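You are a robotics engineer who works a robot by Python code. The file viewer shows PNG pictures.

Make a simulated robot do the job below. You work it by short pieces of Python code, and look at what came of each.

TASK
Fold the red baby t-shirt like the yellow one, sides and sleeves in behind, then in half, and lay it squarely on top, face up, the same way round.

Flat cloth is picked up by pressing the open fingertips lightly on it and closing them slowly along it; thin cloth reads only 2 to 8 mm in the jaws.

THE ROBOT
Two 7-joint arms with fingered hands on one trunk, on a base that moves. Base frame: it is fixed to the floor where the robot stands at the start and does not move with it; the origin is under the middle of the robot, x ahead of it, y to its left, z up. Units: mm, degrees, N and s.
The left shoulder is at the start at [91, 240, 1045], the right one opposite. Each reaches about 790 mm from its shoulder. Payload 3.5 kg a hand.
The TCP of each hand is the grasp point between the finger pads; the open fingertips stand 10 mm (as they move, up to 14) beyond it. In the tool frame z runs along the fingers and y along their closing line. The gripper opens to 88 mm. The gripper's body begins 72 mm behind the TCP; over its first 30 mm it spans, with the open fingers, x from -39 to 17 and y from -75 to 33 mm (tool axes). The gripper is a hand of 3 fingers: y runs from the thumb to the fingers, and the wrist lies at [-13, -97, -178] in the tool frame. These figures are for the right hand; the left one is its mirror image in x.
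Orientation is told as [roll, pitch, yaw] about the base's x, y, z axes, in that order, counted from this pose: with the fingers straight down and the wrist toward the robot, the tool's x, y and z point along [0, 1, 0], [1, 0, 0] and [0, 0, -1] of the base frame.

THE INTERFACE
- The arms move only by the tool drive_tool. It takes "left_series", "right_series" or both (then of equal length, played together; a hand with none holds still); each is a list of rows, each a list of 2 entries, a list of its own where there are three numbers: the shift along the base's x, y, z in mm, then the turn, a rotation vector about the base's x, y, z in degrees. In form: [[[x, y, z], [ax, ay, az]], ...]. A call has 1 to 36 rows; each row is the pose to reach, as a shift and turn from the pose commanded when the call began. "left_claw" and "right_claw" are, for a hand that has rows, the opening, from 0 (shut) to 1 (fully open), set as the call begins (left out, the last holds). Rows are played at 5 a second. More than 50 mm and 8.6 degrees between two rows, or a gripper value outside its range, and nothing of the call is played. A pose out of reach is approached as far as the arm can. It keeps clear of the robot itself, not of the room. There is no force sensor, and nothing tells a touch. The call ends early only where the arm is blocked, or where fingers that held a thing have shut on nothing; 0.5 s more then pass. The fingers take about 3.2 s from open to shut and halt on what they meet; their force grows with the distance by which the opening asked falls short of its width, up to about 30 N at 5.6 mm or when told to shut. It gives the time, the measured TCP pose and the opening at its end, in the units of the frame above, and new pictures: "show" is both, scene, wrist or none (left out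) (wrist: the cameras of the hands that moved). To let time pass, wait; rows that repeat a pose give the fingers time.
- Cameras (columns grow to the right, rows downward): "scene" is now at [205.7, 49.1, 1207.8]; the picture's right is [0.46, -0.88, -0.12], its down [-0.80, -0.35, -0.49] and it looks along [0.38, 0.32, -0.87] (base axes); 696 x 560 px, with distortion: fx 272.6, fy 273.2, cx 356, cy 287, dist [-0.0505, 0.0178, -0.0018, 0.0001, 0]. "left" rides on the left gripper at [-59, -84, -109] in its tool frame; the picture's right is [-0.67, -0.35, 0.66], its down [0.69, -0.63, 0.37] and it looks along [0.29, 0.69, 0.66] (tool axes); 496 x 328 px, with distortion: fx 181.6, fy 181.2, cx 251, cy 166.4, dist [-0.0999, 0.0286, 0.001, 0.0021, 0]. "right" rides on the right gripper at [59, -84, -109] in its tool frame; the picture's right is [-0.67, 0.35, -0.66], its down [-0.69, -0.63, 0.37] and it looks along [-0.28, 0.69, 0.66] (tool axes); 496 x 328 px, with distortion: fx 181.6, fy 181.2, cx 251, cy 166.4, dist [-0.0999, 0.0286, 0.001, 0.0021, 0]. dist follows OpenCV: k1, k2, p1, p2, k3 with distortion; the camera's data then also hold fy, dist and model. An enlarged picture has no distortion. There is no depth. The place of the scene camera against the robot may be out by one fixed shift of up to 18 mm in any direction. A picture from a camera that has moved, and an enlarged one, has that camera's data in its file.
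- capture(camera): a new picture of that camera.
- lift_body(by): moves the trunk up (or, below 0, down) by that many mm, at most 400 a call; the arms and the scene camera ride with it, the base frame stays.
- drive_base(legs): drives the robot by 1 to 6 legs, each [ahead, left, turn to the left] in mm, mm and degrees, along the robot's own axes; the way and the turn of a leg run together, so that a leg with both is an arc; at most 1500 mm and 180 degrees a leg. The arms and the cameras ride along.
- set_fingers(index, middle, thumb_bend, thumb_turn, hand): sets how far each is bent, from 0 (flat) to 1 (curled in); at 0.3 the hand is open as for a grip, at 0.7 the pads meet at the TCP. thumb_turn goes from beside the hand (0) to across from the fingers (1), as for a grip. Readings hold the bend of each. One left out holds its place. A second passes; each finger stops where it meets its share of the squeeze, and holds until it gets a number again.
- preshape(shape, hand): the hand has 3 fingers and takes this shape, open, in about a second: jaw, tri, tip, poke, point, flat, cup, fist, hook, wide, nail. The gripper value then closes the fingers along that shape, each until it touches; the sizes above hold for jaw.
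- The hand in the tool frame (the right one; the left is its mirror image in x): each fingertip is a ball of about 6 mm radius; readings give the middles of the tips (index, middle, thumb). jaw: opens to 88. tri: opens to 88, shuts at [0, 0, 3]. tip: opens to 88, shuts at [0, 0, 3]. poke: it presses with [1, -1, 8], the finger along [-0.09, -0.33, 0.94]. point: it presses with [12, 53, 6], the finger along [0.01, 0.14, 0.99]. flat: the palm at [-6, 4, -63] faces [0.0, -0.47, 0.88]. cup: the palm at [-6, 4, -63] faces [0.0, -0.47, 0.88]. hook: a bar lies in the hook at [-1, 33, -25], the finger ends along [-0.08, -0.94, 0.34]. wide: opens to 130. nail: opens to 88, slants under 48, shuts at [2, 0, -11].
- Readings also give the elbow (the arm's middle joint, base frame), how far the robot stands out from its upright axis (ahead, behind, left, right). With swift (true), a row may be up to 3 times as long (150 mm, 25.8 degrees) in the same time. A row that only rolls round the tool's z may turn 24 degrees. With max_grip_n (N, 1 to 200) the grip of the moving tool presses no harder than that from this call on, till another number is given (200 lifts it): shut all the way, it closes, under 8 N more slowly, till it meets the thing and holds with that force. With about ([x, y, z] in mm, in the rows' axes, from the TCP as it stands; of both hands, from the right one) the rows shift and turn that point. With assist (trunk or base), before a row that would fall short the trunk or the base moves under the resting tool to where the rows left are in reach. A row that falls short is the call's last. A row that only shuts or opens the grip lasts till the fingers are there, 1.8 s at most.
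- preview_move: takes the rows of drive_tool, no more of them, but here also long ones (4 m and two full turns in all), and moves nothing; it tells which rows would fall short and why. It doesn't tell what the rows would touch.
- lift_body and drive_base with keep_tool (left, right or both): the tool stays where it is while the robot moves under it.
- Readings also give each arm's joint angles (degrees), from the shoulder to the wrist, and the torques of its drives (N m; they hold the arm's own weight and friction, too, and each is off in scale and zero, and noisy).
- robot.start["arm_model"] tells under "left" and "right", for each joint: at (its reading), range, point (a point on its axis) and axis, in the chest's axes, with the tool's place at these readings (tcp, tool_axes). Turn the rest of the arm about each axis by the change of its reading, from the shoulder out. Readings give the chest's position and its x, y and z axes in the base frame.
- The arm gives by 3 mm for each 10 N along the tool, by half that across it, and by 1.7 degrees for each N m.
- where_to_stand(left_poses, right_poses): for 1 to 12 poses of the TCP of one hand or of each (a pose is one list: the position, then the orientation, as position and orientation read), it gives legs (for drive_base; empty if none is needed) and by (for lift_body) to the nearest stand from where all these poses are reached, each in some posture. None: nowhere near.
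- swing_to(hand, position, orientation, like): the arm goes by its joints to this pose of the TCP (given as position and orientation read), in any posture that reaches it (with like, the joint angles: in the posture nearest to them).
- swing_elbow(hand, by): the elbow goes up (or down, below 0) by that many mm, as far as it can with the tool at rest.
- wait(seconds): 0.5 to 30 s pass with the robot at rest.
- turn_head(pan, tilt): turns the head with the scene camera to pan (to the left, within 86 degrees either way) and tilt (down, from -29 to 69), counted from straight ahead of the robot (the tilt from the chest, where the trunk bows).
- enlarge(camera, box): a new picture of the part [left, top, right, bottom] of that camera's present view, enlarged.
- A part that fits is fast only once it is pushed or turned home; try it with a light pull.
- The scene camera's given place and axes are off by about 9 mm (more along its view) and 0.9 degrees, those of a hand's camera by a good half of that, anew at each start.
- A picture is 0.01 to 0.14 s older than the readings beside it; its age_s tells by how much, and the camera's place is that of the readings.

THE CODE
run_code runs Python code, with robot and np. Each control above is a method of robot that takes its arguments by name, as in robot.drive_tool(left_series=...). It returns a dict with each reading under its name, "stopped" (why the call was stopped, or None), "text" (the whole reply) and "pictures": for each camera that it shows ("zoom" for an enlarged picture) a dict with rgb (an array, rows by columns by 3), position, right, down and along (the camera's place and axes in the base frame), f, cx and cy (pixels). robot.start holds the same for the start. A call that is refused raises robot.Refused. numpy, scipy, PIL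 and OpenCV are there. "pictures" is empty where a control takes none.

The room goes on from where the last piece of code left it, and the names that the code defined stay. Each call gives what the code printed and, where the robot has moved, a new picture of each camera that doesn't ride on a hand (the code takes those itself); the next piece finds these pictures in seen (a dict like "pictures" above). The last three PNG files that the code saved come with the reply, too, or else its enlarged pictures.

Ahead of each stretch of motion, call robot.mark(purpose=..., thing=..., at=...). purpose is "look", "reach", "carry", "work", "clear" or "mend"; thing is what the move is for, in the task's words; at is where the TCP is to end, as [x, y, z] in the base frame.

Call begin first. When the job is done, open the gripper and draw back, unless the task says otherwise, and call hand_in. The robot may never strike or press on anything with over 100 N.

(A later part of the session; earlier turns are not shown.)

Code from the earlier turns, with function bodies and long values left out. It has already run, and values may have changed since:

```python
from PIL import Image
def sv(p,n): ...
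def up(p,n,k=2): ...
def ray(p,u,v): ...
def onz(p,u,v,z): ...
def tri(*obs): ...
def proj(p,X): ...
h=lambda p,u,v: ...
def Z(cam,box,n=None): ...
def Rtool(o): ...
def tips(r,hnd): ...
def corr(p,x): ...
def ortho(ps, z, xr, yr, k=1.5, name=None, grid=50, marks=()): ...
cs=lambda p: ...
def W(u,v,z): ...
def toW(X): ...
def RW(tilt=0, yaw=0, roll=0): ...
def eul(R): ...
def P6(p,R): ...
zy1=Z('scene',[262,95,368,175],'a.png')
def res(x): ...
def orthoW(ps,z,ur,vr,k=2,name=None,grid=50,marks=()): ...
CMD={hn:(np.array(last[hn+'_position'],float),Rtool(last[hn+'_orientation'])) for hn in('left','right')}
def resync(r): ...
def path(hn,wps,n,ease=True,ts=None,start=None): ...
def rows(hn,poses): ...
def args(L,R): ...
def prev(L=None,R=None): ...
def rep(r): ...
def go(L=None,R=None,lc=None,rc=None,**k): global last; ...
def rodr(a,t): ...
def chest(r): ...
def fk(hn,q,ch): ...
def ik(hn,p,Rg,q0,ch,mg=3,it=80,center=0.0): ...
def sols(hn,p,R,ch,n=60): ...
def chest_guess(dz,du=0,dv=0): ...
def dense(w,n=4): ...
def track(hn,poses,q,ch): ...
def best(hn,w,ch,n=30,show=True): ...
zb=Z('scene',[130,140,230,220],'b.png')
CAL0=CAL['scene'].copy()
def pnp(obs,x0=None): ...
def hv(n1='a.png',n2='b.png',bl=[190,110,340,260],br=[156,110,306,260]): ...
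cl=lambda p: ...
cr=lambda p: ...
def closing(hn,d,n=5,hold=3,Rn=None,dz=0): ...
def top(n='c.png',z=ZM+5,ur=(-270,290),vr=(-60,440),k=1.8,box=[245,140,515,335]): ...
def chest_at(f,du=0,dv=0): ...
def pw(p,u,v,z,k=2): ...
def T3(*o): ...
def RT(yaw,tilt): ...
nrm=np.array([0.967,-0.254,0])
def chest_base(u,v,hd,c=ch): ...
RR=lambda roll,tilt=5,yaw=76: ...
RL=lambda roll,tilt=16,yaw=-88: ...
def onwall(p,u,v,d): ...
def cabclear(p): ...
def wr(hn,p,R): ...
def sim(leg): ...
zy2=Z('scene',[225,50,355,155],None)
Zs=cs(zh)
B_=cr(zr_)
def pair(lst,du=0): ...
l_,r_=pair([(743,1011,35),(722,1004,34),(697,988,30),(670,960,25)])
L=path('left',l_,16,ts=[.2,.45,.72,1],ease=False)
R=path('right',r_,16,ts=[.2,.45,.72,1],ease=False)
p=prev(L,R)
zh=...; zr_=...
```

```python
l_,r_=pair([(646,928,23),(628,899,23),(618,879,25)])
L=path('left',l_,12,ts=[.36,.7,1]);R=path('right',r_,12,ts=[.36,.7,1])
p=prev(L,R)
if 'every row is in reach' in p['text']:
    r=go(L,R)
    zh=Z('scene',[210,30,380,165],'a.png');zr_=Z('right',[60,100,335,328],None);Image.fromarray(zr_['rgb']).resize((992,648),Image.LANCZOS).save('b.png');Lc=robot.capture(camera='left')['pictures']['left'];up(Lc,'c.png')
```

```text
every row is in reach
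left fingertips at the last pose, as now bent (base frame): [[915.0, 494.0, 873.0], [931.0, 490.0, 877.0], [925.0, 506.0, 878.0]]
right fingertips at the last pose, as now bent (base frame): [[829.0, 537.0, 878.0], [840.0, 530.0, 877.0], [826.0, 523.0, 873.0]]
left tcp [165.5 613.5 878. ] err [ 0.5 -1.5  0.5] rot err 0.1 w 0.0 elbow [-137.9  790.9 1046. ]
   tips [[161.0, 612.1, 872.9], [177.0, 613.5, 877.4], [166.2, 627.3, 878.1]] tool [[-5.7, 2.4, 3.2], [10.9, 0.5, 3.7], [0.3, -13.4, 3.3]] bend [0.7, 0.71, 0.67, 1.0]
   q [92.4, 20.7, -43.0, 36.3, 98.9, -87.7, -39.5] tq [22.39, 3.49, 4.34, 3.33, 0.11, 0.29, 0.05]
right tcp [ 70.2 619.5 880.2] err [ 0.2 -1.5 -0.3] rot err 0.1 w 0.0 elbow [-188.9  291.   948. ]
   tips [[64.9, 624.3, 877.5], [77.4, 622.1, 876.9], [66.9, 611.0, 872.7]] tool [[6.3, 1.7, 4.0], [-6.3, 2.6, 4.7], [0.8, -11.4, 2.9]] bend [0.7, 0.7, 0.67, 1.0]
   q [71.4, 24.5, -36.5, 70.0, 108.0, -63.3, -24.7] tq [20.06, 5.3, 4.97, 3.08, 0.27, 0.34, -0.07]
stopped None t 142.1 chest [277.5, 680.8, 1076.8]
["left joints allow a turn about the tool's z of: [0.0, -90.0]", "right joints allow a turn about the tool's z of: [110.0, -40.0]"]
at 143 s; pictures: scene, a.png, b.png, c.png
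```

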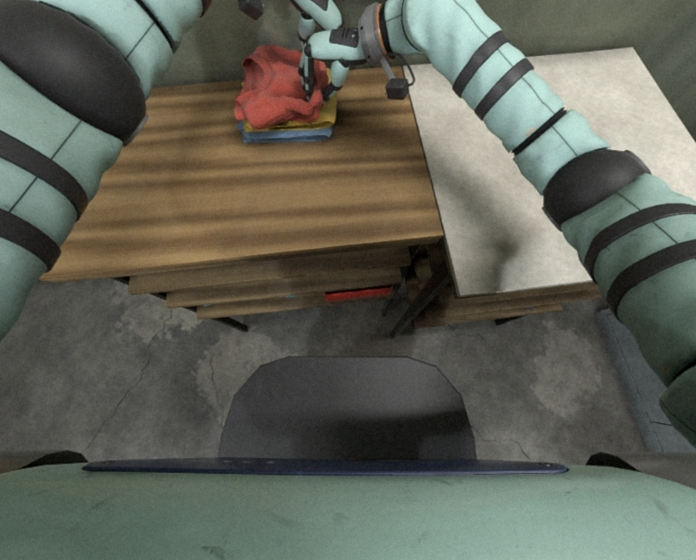

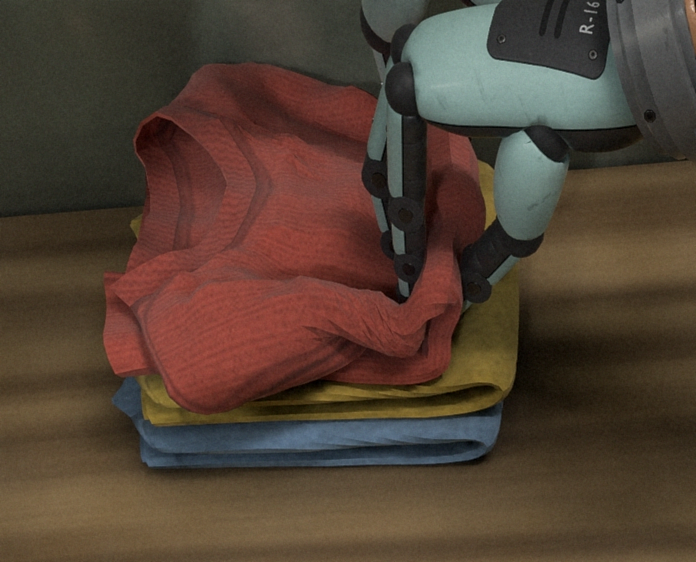

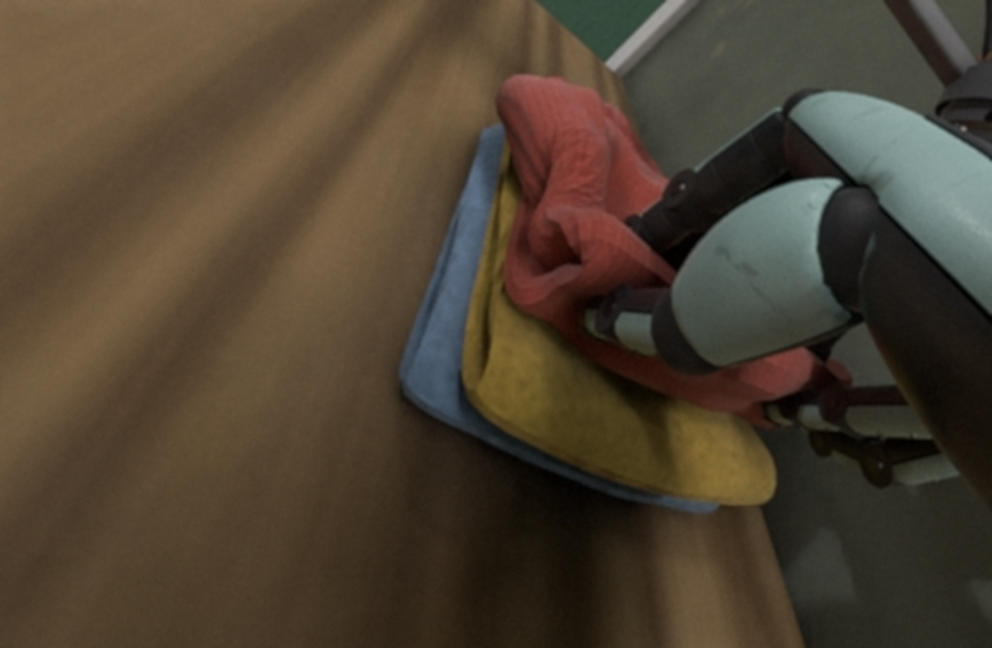

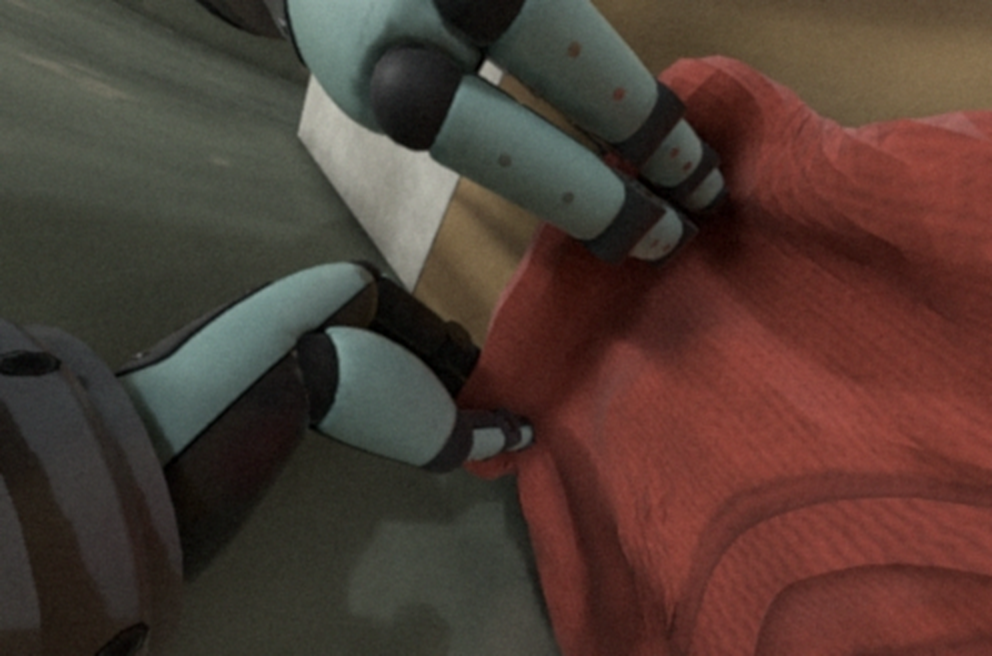

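```python
Zs=cs(zh);B_=cr(zr_);A_=cl(Lc)
print('near shoulder',T3((Zs,200,412),h(B_,500,92)))
print('fold foot near',T3((Zs,443,378),h(B_,515,303)))
print('fold top near',T3((Zs,443,307),h(B_,581,263)))
print('yellow fold near',T3((Zs,506,393),h(B_,477,392)))
a2=Z('left',[300,150,496,328],None);Image.fromarray(a2['rgb']).resize((992,648),Image.LANCZOS).save('b.png')
orthoW([Zs],865,(-10,260),(540,820),3,'a.png',grid=25)
b2=Z('right',[165,120,265,200],None);Image.fromarray(b2['rgb']).resize((992,648),Image.LANCZOS).save('c.png')
```

```text
near shoulder (array([ 22.7, 717.1, 864.1]), [0.3, 0.3])
fold foot near (array([ 48.7, 619. , 854.6]), [0.3, 0.3])
fold top near (array([ 50.7, 614.7, 883. ]), [0.9, 0.9])
yellow fold near (array([ 45.3, 592.2, 848.7]), [0.3, 0.3])
at 144 s; pictures: b.png, a.png, c.png
```

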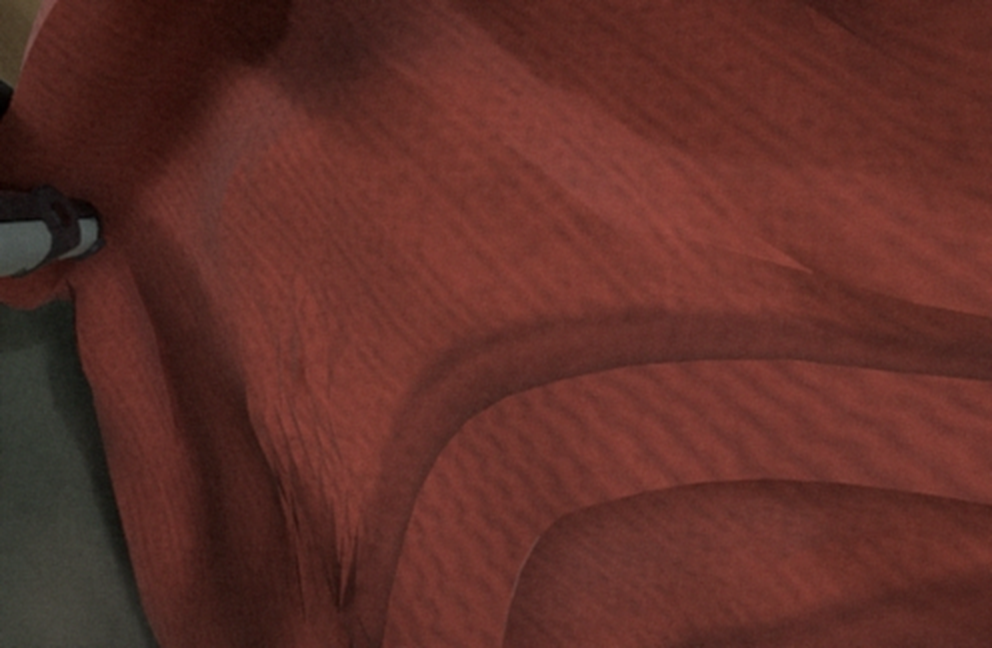

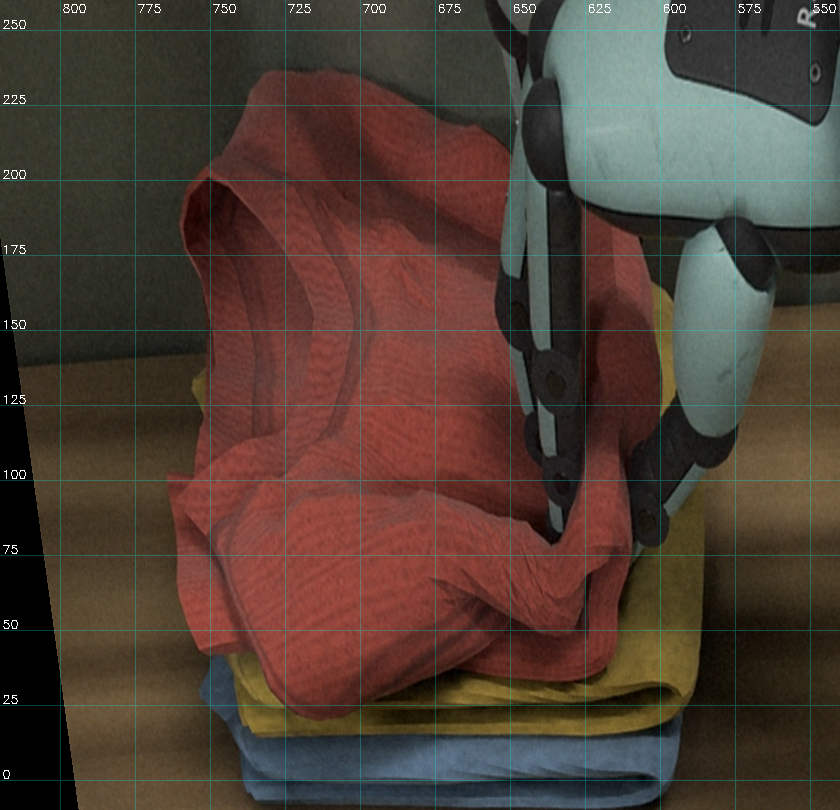

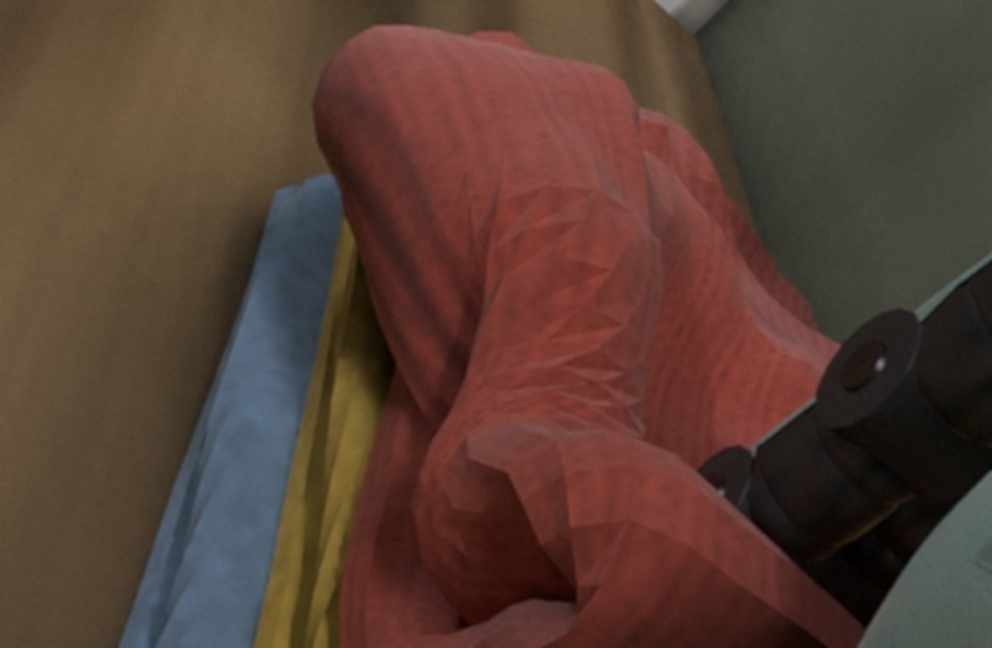

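```python
l_,r_=pair([(602,873,38)])
L=path('left',l_,5);R=path('right',r_,5)
p=prev(L,R)
if 'every row is in reach' in p['text']:
    r=go(L,R)
    zh=Z('scene',[210,30,380,165],'a.png');zr_=Z('right',[60,100,335,328],None);Image.fromarray(zr_['rgb']).resize((992,648),Image.LANCZOS).save('b.png');orthoW([cs(zh)],865,(-10,260),(540,820),3,'c.png',grid=25)
```

```text
left hand would fall short: row 5 (row 5: the arm is stretched; short by 5.0 mm and 3.0 degrees; the last pose is in reach with the trunk moved by -150.0 mm; with assist the robot looks for a place from which the rows are in reach)
left fingertips at the last pose, as now bent (base frame): [[910.0, 480.0, 867.0], [926.0, 475.0, 871.0], [919.0, 491.0, 875.0]]
right fingertips at the last pose, as now bent (base frame): [[824.0, 522.0, 873.0], [836.0, 516.0, 872.0], [821.0, 510.0, 865.0]]
at 144 s; pictures: scene
```

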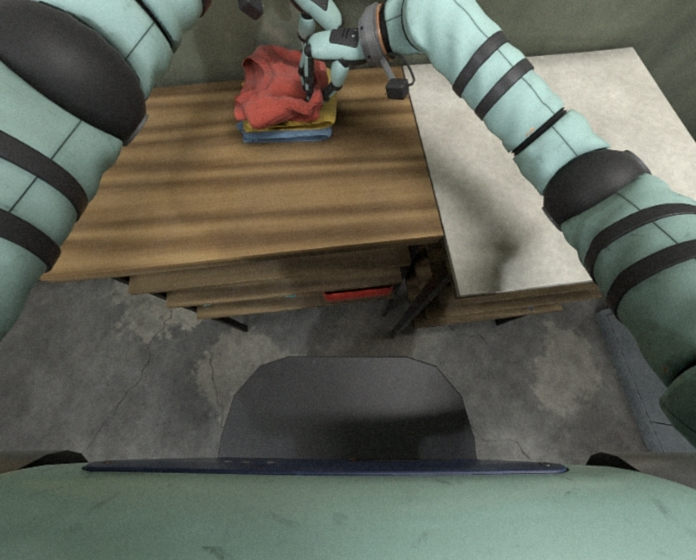

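```python
L=path('left',[(W(164,599,872),RL(15,20))],5);R=path('right',[(W(70,604,874.5),RR(36))],5)
p=prev(L,R)
if 'every row is in reach' in p['text']:
    r=go(L,R)
    zh=Z('scene',[210,30,380,165],'a.png');zr_=Z('right',[60,100,335,328],None);Image.fromarray(zr_['rgb']).resize((992,648),Image.LANCZOS).save('b.png');orthoW([cs(zh)],865,(-10,260),(540,820),3,'c.png',grid=25)
```

```text
every row is in reach
left fingertips at the last pose, as now bent (base frame): [[909.0, 480.0, 867.0], [925.0, 475.0, 872.0], [919.0, 491.0, 873.0]]
right fingertips at the last pose, as now bent (base frame): [[824.0, 521.0, 873.0], [835.0, 515.0, 872.0], [821.0, 509.0, 865.0]]
left tcp [164.5 597.2 872.3] err [ 0.5 -1.8  0.3] rot err 0.3 w 0.0 elbow [-138.6  792.8 1037. ]
   tips [[160.4, 596.0, 866.9], [176.1, 597.0, 872.5], [165.5, 611.0, 872.8]] tool [[-5.7, 2.4, 3.2], [10.9, 0.5, 3.7], [0.3, -13.4, 3.3]] bend [0.7, 0.71, 0.67, 1.0]
   q [90.8, 20.7, -44.9, 41.9, 94.3, -83.9, -37.8] tq [21.7, 3.02, 4.99, 3.5, 0.15, 0.37, 0.08]
right tcp [ 70.5 603.1 874.4] err [ 0.5 -0.9 -0.1] rot err 0.2 w 0.0 elbow [-209.7  283.9  915. ]
   tips [[65.2, 608.3, 872.6], [77.6, 606.3, 871.7], [67.2, 596.2, 865.4]] tool [[6.3, 1.7, 4.0], [-6.3, 2.6, 4.7], [0.8, -11.4, 2.9]] bend [0.7, 0.7, 0.67, 1.0]
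   q [64.1, 23.3, -28.8, 69.4, 115.8, -61.9, -36.5] tq [19.0, 6.04, 4.77, 3.0, 0.45, 0.26, -0.04]
stopped None t 145.0 chest [277.5, 680.8, 1076.8]
["left joints allow a turn about the tool's z of: [10.0, -100.0]", "right joints allow a turn about the tool's z of: [30.0, -50.0]"]
at 145 s; pictures: scene, a.png, b.png, c.png
```

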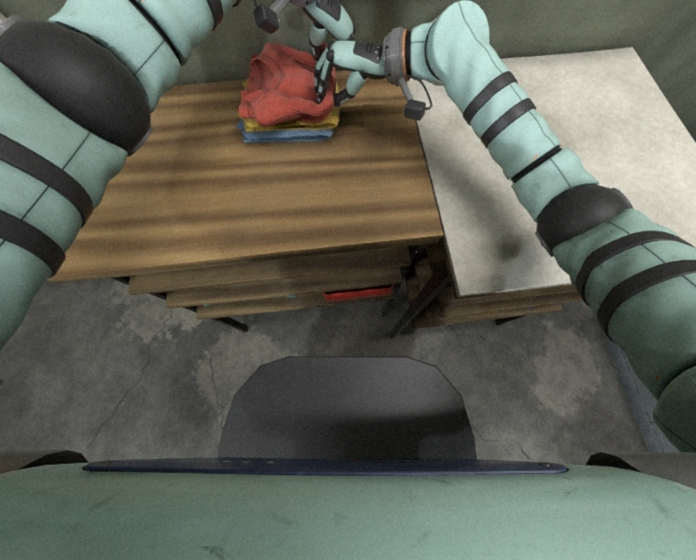

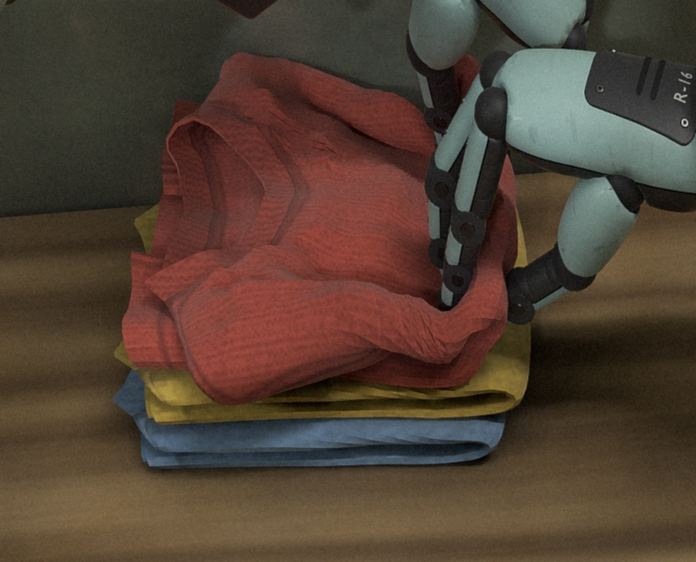

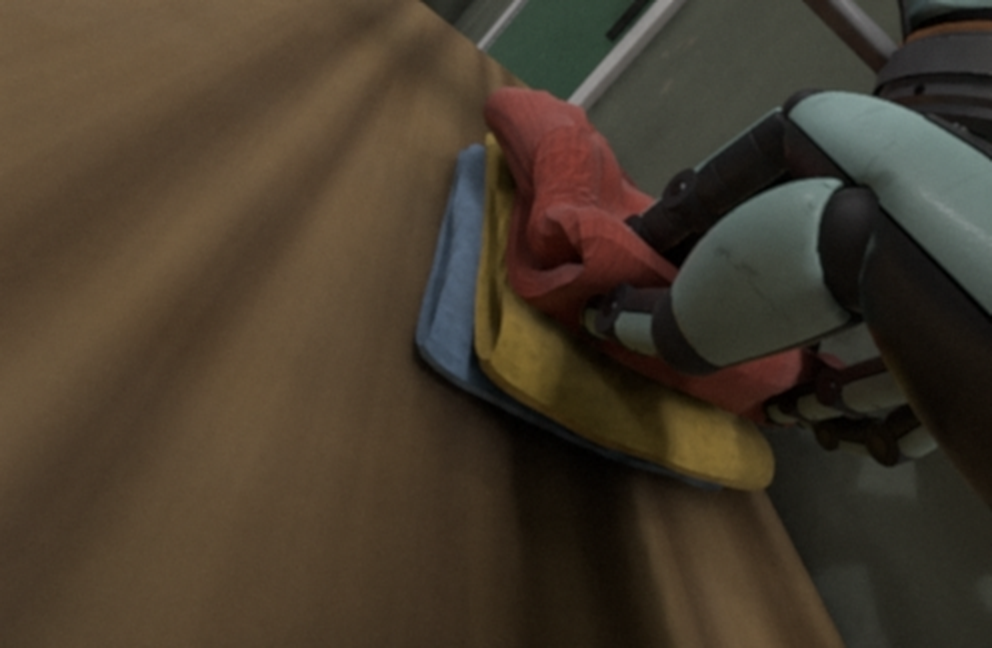

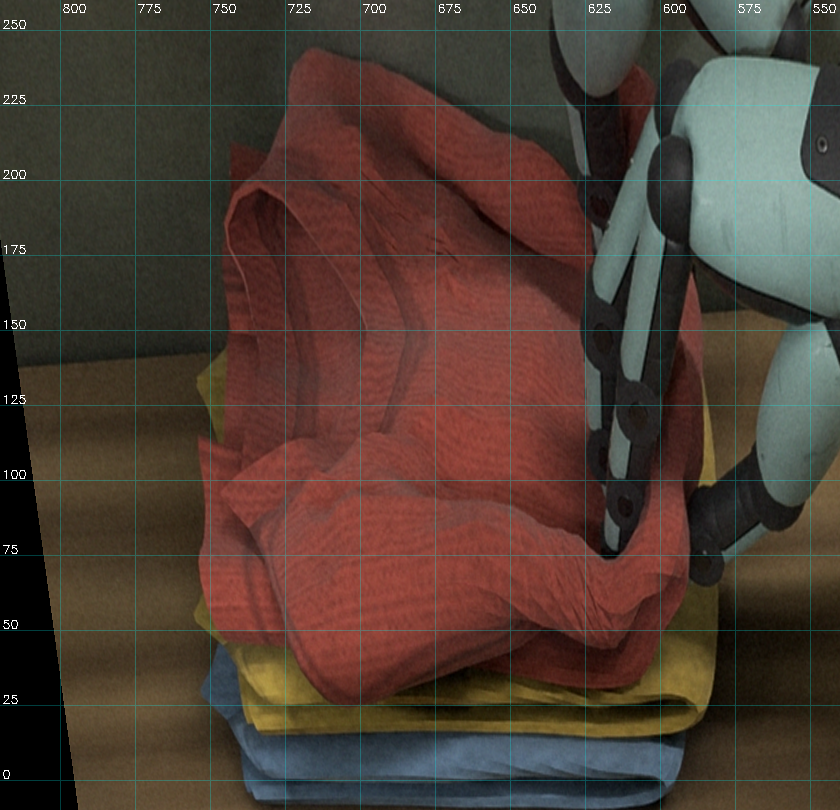

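```python
robot.mark(purpose='clear',thing='folded red t-shirt',at=[float(a) for a in W(65,570,935)])
L=path('left',[(W(164,603,879),RL(13,20)),(W(163,600,890),RL(8,20)),(W(156,585,940),RL(0,22))],15,ts=[.4,.6,1],ease=False)
R=path('right',[(W(70,606,884),RR(34)),(W(69,600,895),RR(28)),(W(62,572,940),RR(18))],15,ts=[.4,.6,1],ease=False)
print('cab',min(round(cabclear(wr('left',*q))) for q in L))
p=prev(L,R)
if 'every row is in reach' in p['text']:
    r=go(L,R,lc=.45,rc=.45)
    zh=Z('scene',[215,30,375,160],'a.png');Rc=robot.capture(camera='right')['pictures']['right'];up(Rc,'b.png');Lc=robot.capture(camera='left')['pictures']['left'];up(Lc,'c.png')
```

```text
cab 149
every row is in reach
left fingertips at the last pose, as now bent (base frame): [[897.0, 468.0, 935.0], [912.0, 464.0, 941.0], [906.0, 480.0, 937.0]]
right fingertips at the last pose, as now bent (base frame): [[805.0, 492.0, 937.0], [817.0, 486.0, 936.0], [802.0, 478.0, 933.0]]
left tcp [155.6 583.6 940.3] err [-0.4 -1.4  0.3] rot err 0.4 w 39.7 elbow [-138.3  835.2 1039. ]
   tips [[152.7, 558.6, 936.3], [165.9, 558.0, 941.2], [155.4, 610.5, 938.3]] tool [[-4.9, 24.9, 2.6], [9.2, 25.9, 3.0], [-0.1, -26.9, 1.9]] bend [0.52, 0.52, 0.51, 1.0]
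   q [88.6, 28.0, -39.3, 55.3, 101.7, -80.8, -34.3] tq [21.41, 3.26, 6.13, 3.64, 0.19, 0.44, 0.1]
right tcp [ 61.9 570.5 940. ] err [-0.1 -1.5  0. ] rot err 0.5 w 40.1 elbow [-181.6  248.1  995. ]
   tips [[63.0, 595.4, 945.0], [77.2, 592.9, 945.5], [55.3, 546.8, 928.8]] tool [[5.4, 24.6, 3.2], [-9.0, 26.0, 3.1], [0.2, -27.0, 2.6]] bend [0.53, 0.52, 0.51, 1.0]
   q [77.3, 35.1, -38.7, 78.1, 112.8, -71.4, -12.8] tq [20.28, 7.64, 6.45, 2.69, 0.37, 0.37, -0.06]
stopped None t 149.2 chest [277.7, 680.7, 1076.8]
["left joints allow a turn about the tool's z of: [20.0, -110.0]", "right joints allow a turn about the tool's z of: [130.0, -60.0]"]
at 149 s; pictures: scene, a.png, b.png, c.png
```

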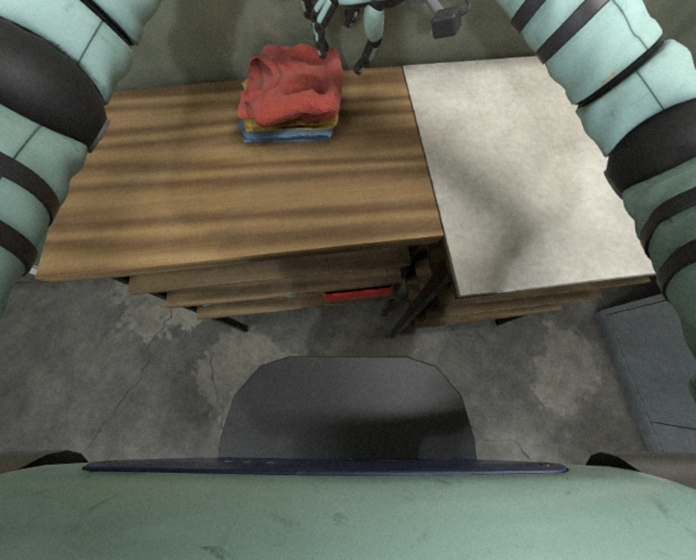

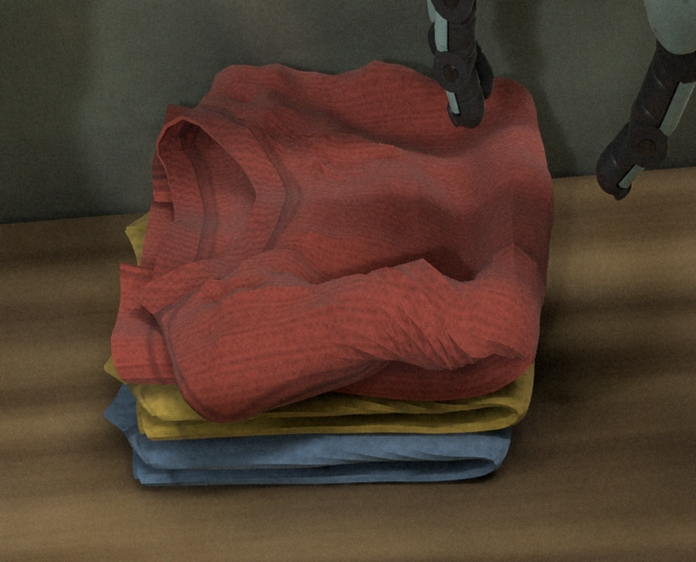

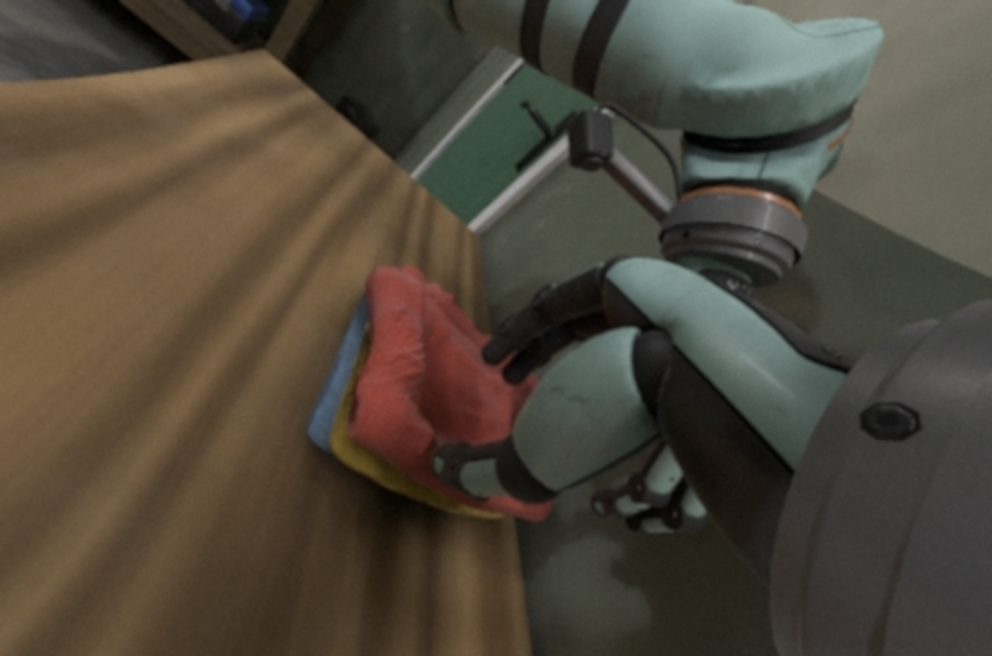

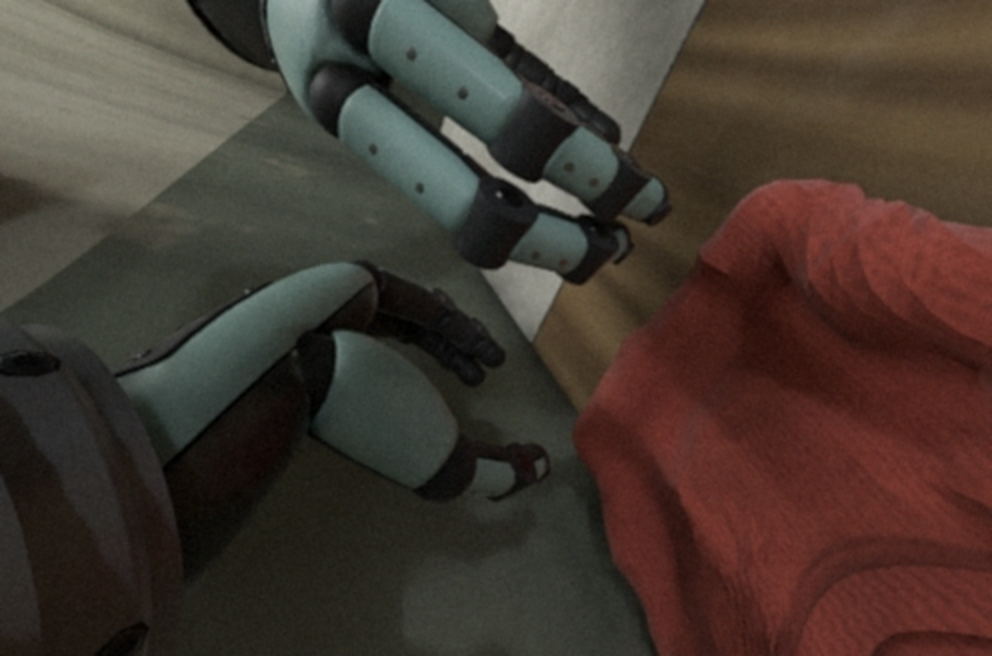

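```python
def big(cam,box,n):
    p=Z(cam,box);Image.fromarray(p['rgb']).resize((992,648),Image.LANCZOS).save(n);return p
b2=big('right',[145,120,290,270],'a.png');a2=big('left',[275,75,496,328],'b.png')
orthoW([cs(zh)],870,(-10,260),(540,820),3,'c.png',grid=25)
Zs=cs(zh);B_=cr(Rc);A_=cl(Lc)
print('near shoulder',T3((Zs,220,420),h(B_,371,277)))
print('near fold corner',T3((Zs,530,365),h(B_,352,435)))
print('ridge peak',T3((Zs,512,246),h(A_,700,257)))
print('far fold corner',T3((Zs,515,82),h(A_,578,435),h(B_,548,515)))
print('neck',T3((Zs,300,195),h(A_,800,570)))
```

```text
near shoulder (array([ 22.5, 706.1, 868.5]), [1.3, 1.3])
near fold corner (array([ 43.6, 583.4, 869.2]), [0.1, 0.1])
ridge peak (array([ 75. , 586.6, 895.7]), [2.3, 2.3])
far fold corner (array([185.9, 583.1, 881.3]), [4.6, 1.8, 3.2])
neck (array([131.5, 674.3, 878.3]), [2.8, 2.8])
at 149 s; pictures: a.png, b.png, c.png
```

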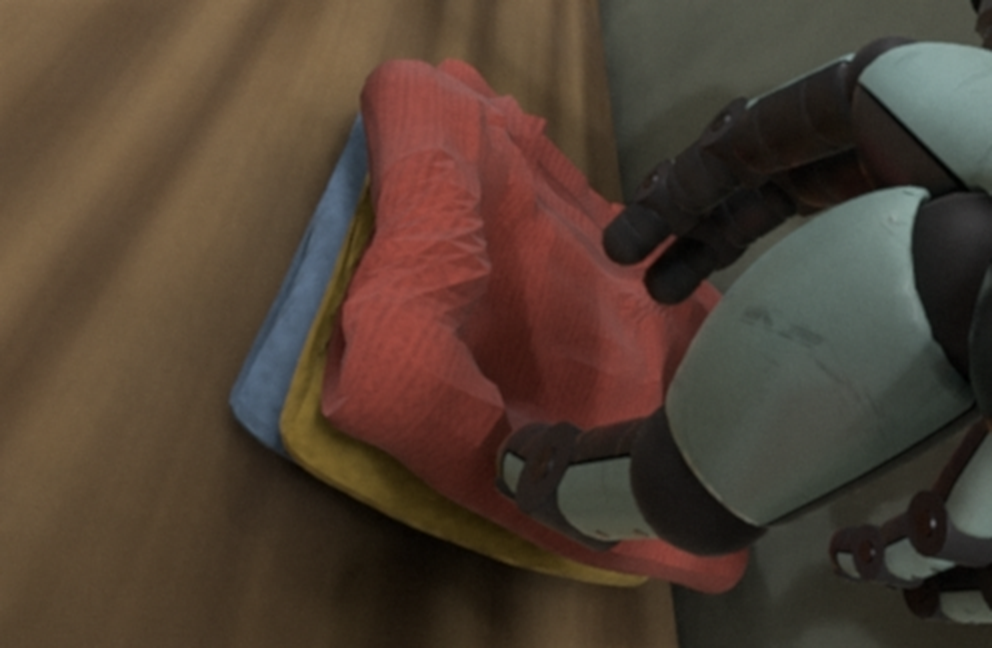

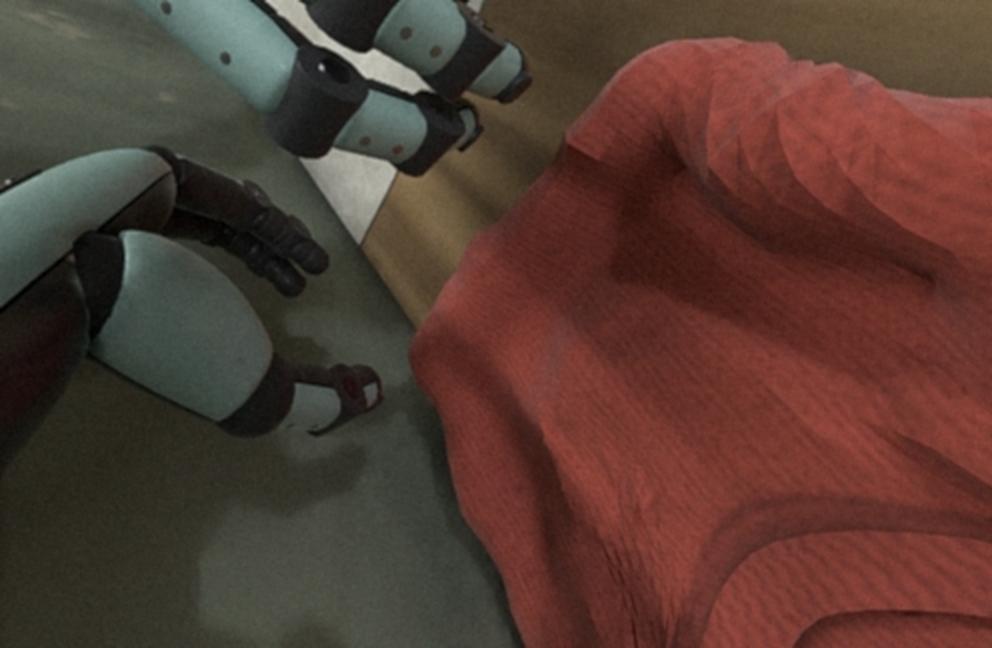

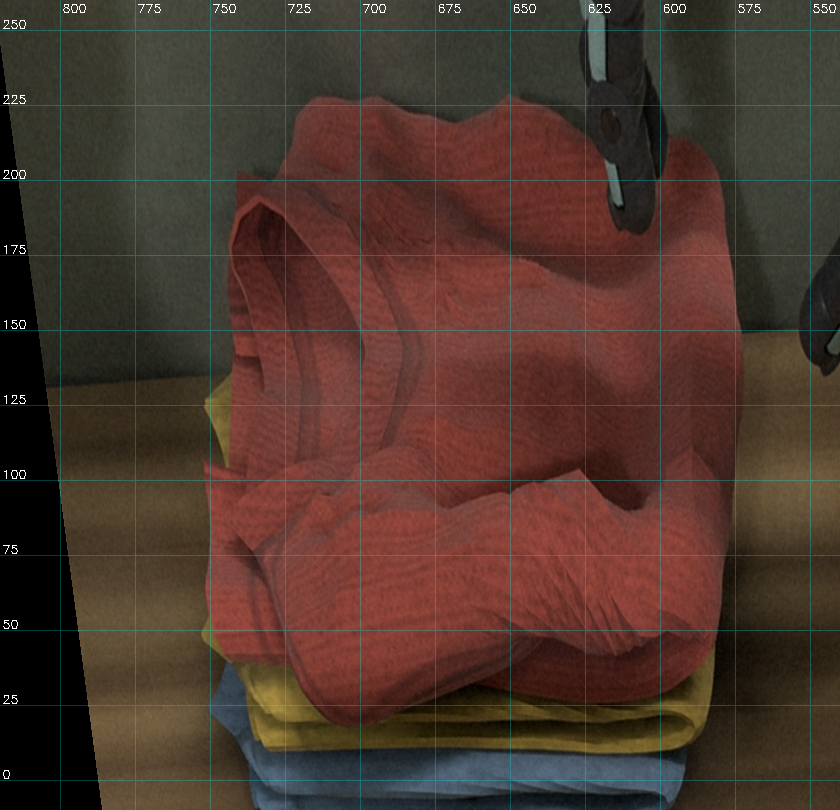

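```python
robot.mark(purpose='mend',thing='near shoulder of the folded red t-shirt, rolled out',at=[float(a) for a in W(-20,660,910)])
r=robot.preshape(shape='flat',hand='right');last=r;rep(r)
Rc=robot.capture(camera='right')['pictures']['right'];up(Rc,'a.png');Lc=robot.capture(camera='left')['pictures']['left'];up(Lc,'b.png')
print(toW(tri((cs(zh),380,62),h(cl(a2),455,495))[0]),toW(tri((cs(zh),380,62),h(cl(a2),470,535))[0]),tri((cs(zh),380,62),h(cl(a2),470,535))[1])
```

```text
left tcp [155.3 583.8 940.2] err [-0.7 -1.2  0.2] rot err 0.3 w 39.7 elbow [-138.3  835.2 1039. ]
   tips [[152.5, 558.7, 936.2], [165.7, 558.2, 941.1], [155.1, 610.7, 938.2]] tool [[-4.9, 24.9, 2.6], [9.2, 25.9, 3.0], [-0.1, -26.9, 1.9]] bend [0.52, 0.52, 0.51, 1.0]
   q [88.5, 28.0, -39.3, 55.3, 101.6, -80.8, -34.3] tq [21.69, 2.68, 5.99, 3.15, 0.22, 0.44, 0.07]
right tcp [ 61.9 570.4 940.3] err [-0.1 -1.6  0.3] rot err 0.4 w 80.6 elbow [-181.6  248.1  995. ]
   tips [[70.9, 637.1, 981.1], [90.7, 643.1, 981.8], [29.9, 609.8, 990.2]] tool [[8.5, 76.4, -16.9], [-9.1, 86.9, -13.9], [40.9, 44.4, -37.6]] bend [0.05, 0.02, 0.33, 0.1]
   q [77.3, 35.1, -38.7, 78.1, 112.8, -71.4, -12.8] tq [19.44, 6.31, 6.28, 2.57, 0.3, 0.44, -0.08]
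stopped None t 150.1 chest [277.5, 680.8, 1076.8]
[180.9 639.7 898.1] [205.  645.7 881.6] [0.9, 0.9]
at 150 s; pictures: scene, a.png, b.png
```

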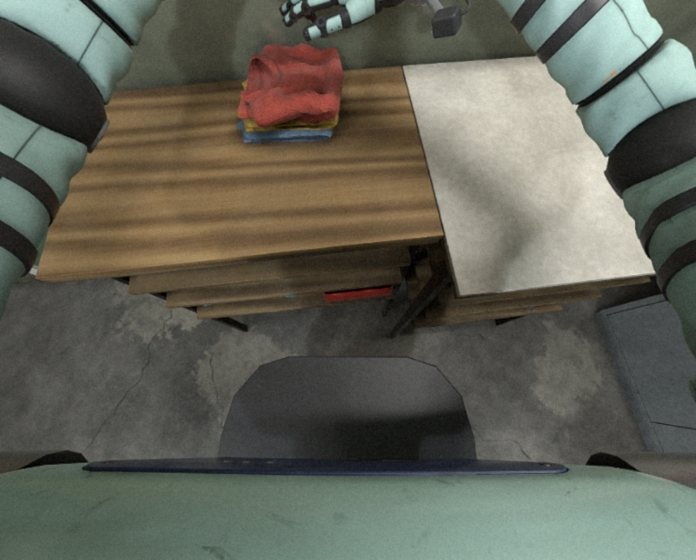

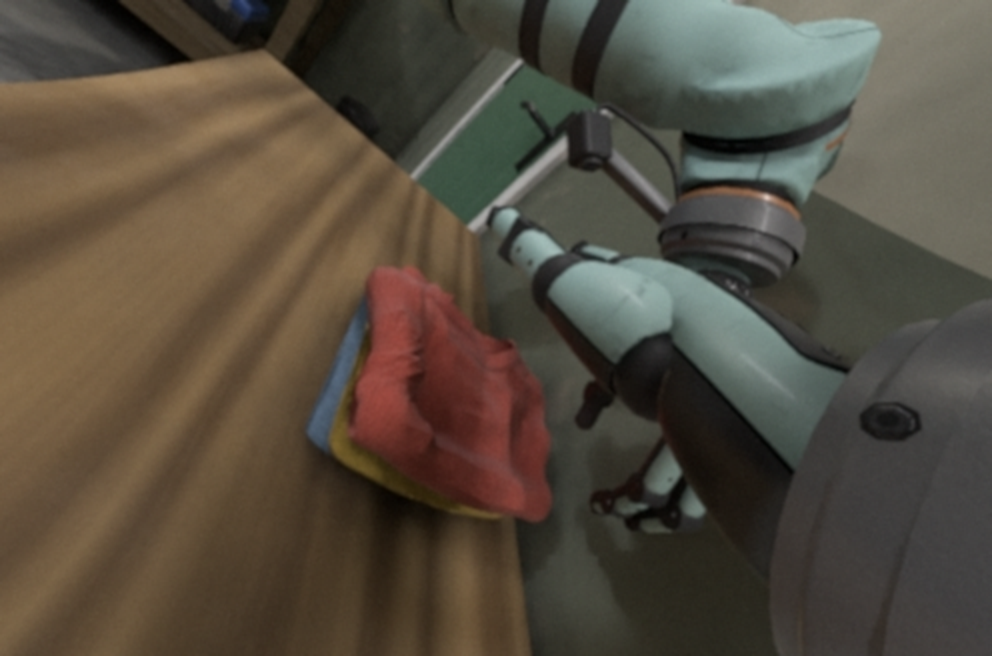

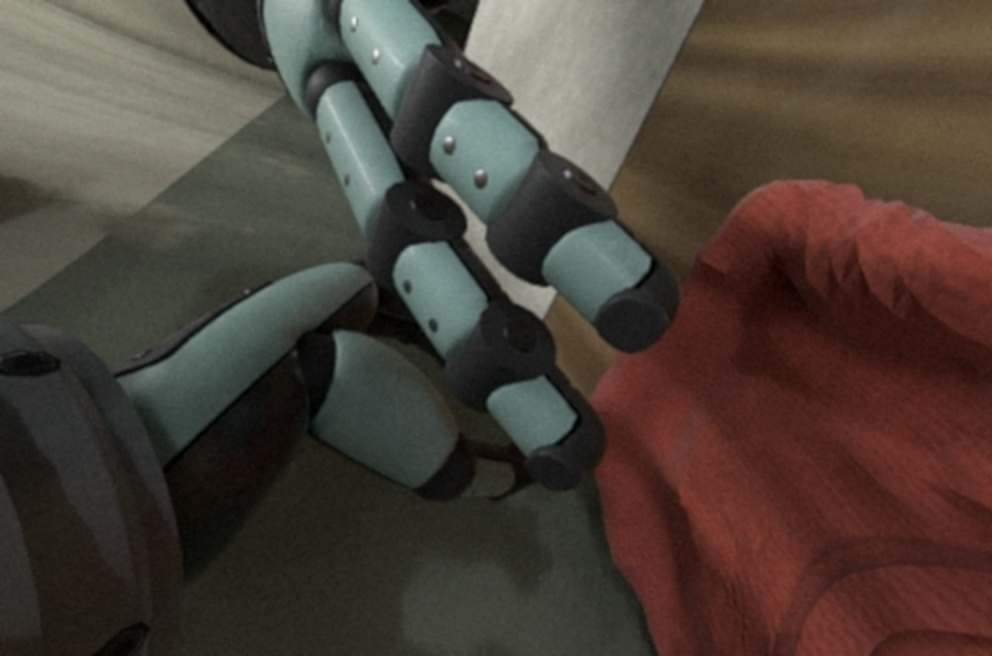

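```python
TIP=np.array([0,82,-15.4])
def flat(u,v,z,yaw,tilt):
    R=RT(yaw,tilt);return (W(u,v,z)-R@TIP,R)
robot.mark(purpose='mend',thing='pat the folded red t-shirt flat',at=[float(a) for a in flat(72,715,868,84,30)[0]])
L=path('left',[(W(100,720,985),RL(0,18,-80)),(W(0,870,1005),RL(0,12,-65))],12);L+=[L[-1]]*7
R=path('right',[flat(75,690,945,80,26),flat(72,712,905,84,30),flat(72,715,868,84,30)],17,ts=[.35,.62,1]);R+=[R[-1]]*2
for q in R[::4]:print(toW(q[0]+q[1]@TIP),'cam',toW(q[0]+q[1]@[59,-84,-109]),'wrist',toW(wr('right',*q)),'palm',toW(q[0]+q[1]@[-6,4,-63]))
print('cab',min(round(cabclear(wr('left',*q))) for q in L))
Q,E,El=track('right',R[::3],last['right_joint angles'],chest(last));print(El[-1])
p=prev(L,R)
```

```text
[ 79.8 648.1 978. ] cam [ -24.1  481.1 1010.9] wrist [  36.7  429.2 1072. ] palm [ 63.4 560.1 997. ]
[ 76.3 679.2 956.4] cam [-18.9 504.9 974.6] wrist [  43.8  451.6 1032.5] palm [ 64.3 589.2 968.3]
[ 73.2 708.7 916.1] cam [ -9.3 527.1 918.3] wrist [ 56.5 473.8 972.5] palm [ 67.6 617.4 920.3]
[ 72.  714.2 883.1] cam [ -6.6 530.9 881.2] wrist [ 60.2 477.9 934.4] palm [ 68.4 622.8 885.3]
[ 72. 715. 868.] cam [ -6.6 531.7 866.1] wrist [ 60.2 478.6 919.3] palm [ 68.4 623.5 870.2]
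cab 149
[-199.9  356.2  915.6]
every row is in reach
left fingertips at the last pose, as now bent (base frame): [[845.0, 763.0, 1004.0], [859.0, 764.0, 1006.0], [845.0, 815.0, 1001.0]]
right fingertips at the last pose, as now bent (base frame): [[854.0, 618.0, 867.0], [875.0, 619.0, 870.0], [809.0, 596.0, 869.0]]
at 150 s; pictures: scene
```

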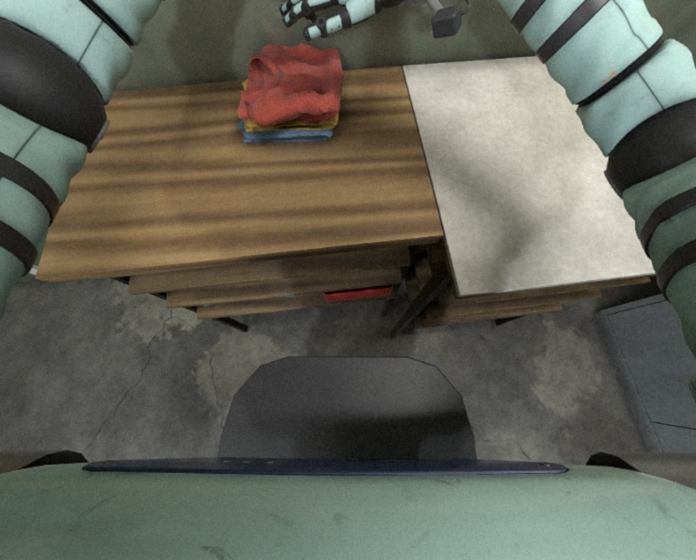

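```python
R=path('right',[flat(76,690,945,80,23),flat(74,712,905,84,26),flat(74,716,868,84,26)],17,ts=[.35,.62,1]);R+=[R[-1]]*2
r=go(L,R)
zh2=Z('scene',[215,30,395,170],'a.png');Lc=robot.capture(camera='left')['pictures']['left'];up(Lc,'b.png')
```

```text
left tcp [   0.1  869.1 1004.9] err [ 0.1 -0.9 -0.1] rot err 0.3 w 39.7 elbow [-306.9 1088.1 1074. ]
   tips [[6.5, 844.4, 1003.5], [19.5, 849.4, 1005.9], [-10.7, 893.4, 1000.7]] tool [[-4.9, 24.9, 2.6], [9.2, 25.9, 3.0], [-0.1, -26.9, 1.9]] bend [0.52, 0.52, 0.51, 1.0]
   q [54.4, 83.2, -17.6, 102.8, 129.4, -82.3, -10.8] tq [11.1, 6.41, 8.56, 0.61, 0.09, 0.57, 0.07]
right tcp [ 67.6 648.2 818.6] err [ 0.6 -1.2  0.4] rot err 0.2 w 80.6 elbow [-190.7  339.1  934. ]
   tips [[65.1, 711.5, 873.5], [84.3, 718.9, 873.5], [36.2, 676.7, 875.2]] tool [[9.2, 80.4, -21.6], [-9.1, 88.9, -17.4], [34.3, 47.4, -39.8]] bend [0.0, 0.0, 0.32, 0.0]
   q [71.3, 14.8, -34.5, 52.7, 115.4, -68.2, -45.8] tq [20.03, 4.75, 3.83, 3.48, 0.39, 0.35, -0.01]
stopped None t 154.9 chest [277.3, 682.6, 1076.8]
["left joints allow a turn about the tool's z of: [50.0, -120.0]", "right joints allow a turn about the tool's z of: [170.0, -20.0]"]
at 155 s; pictures: scene, a.png, b.png
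```

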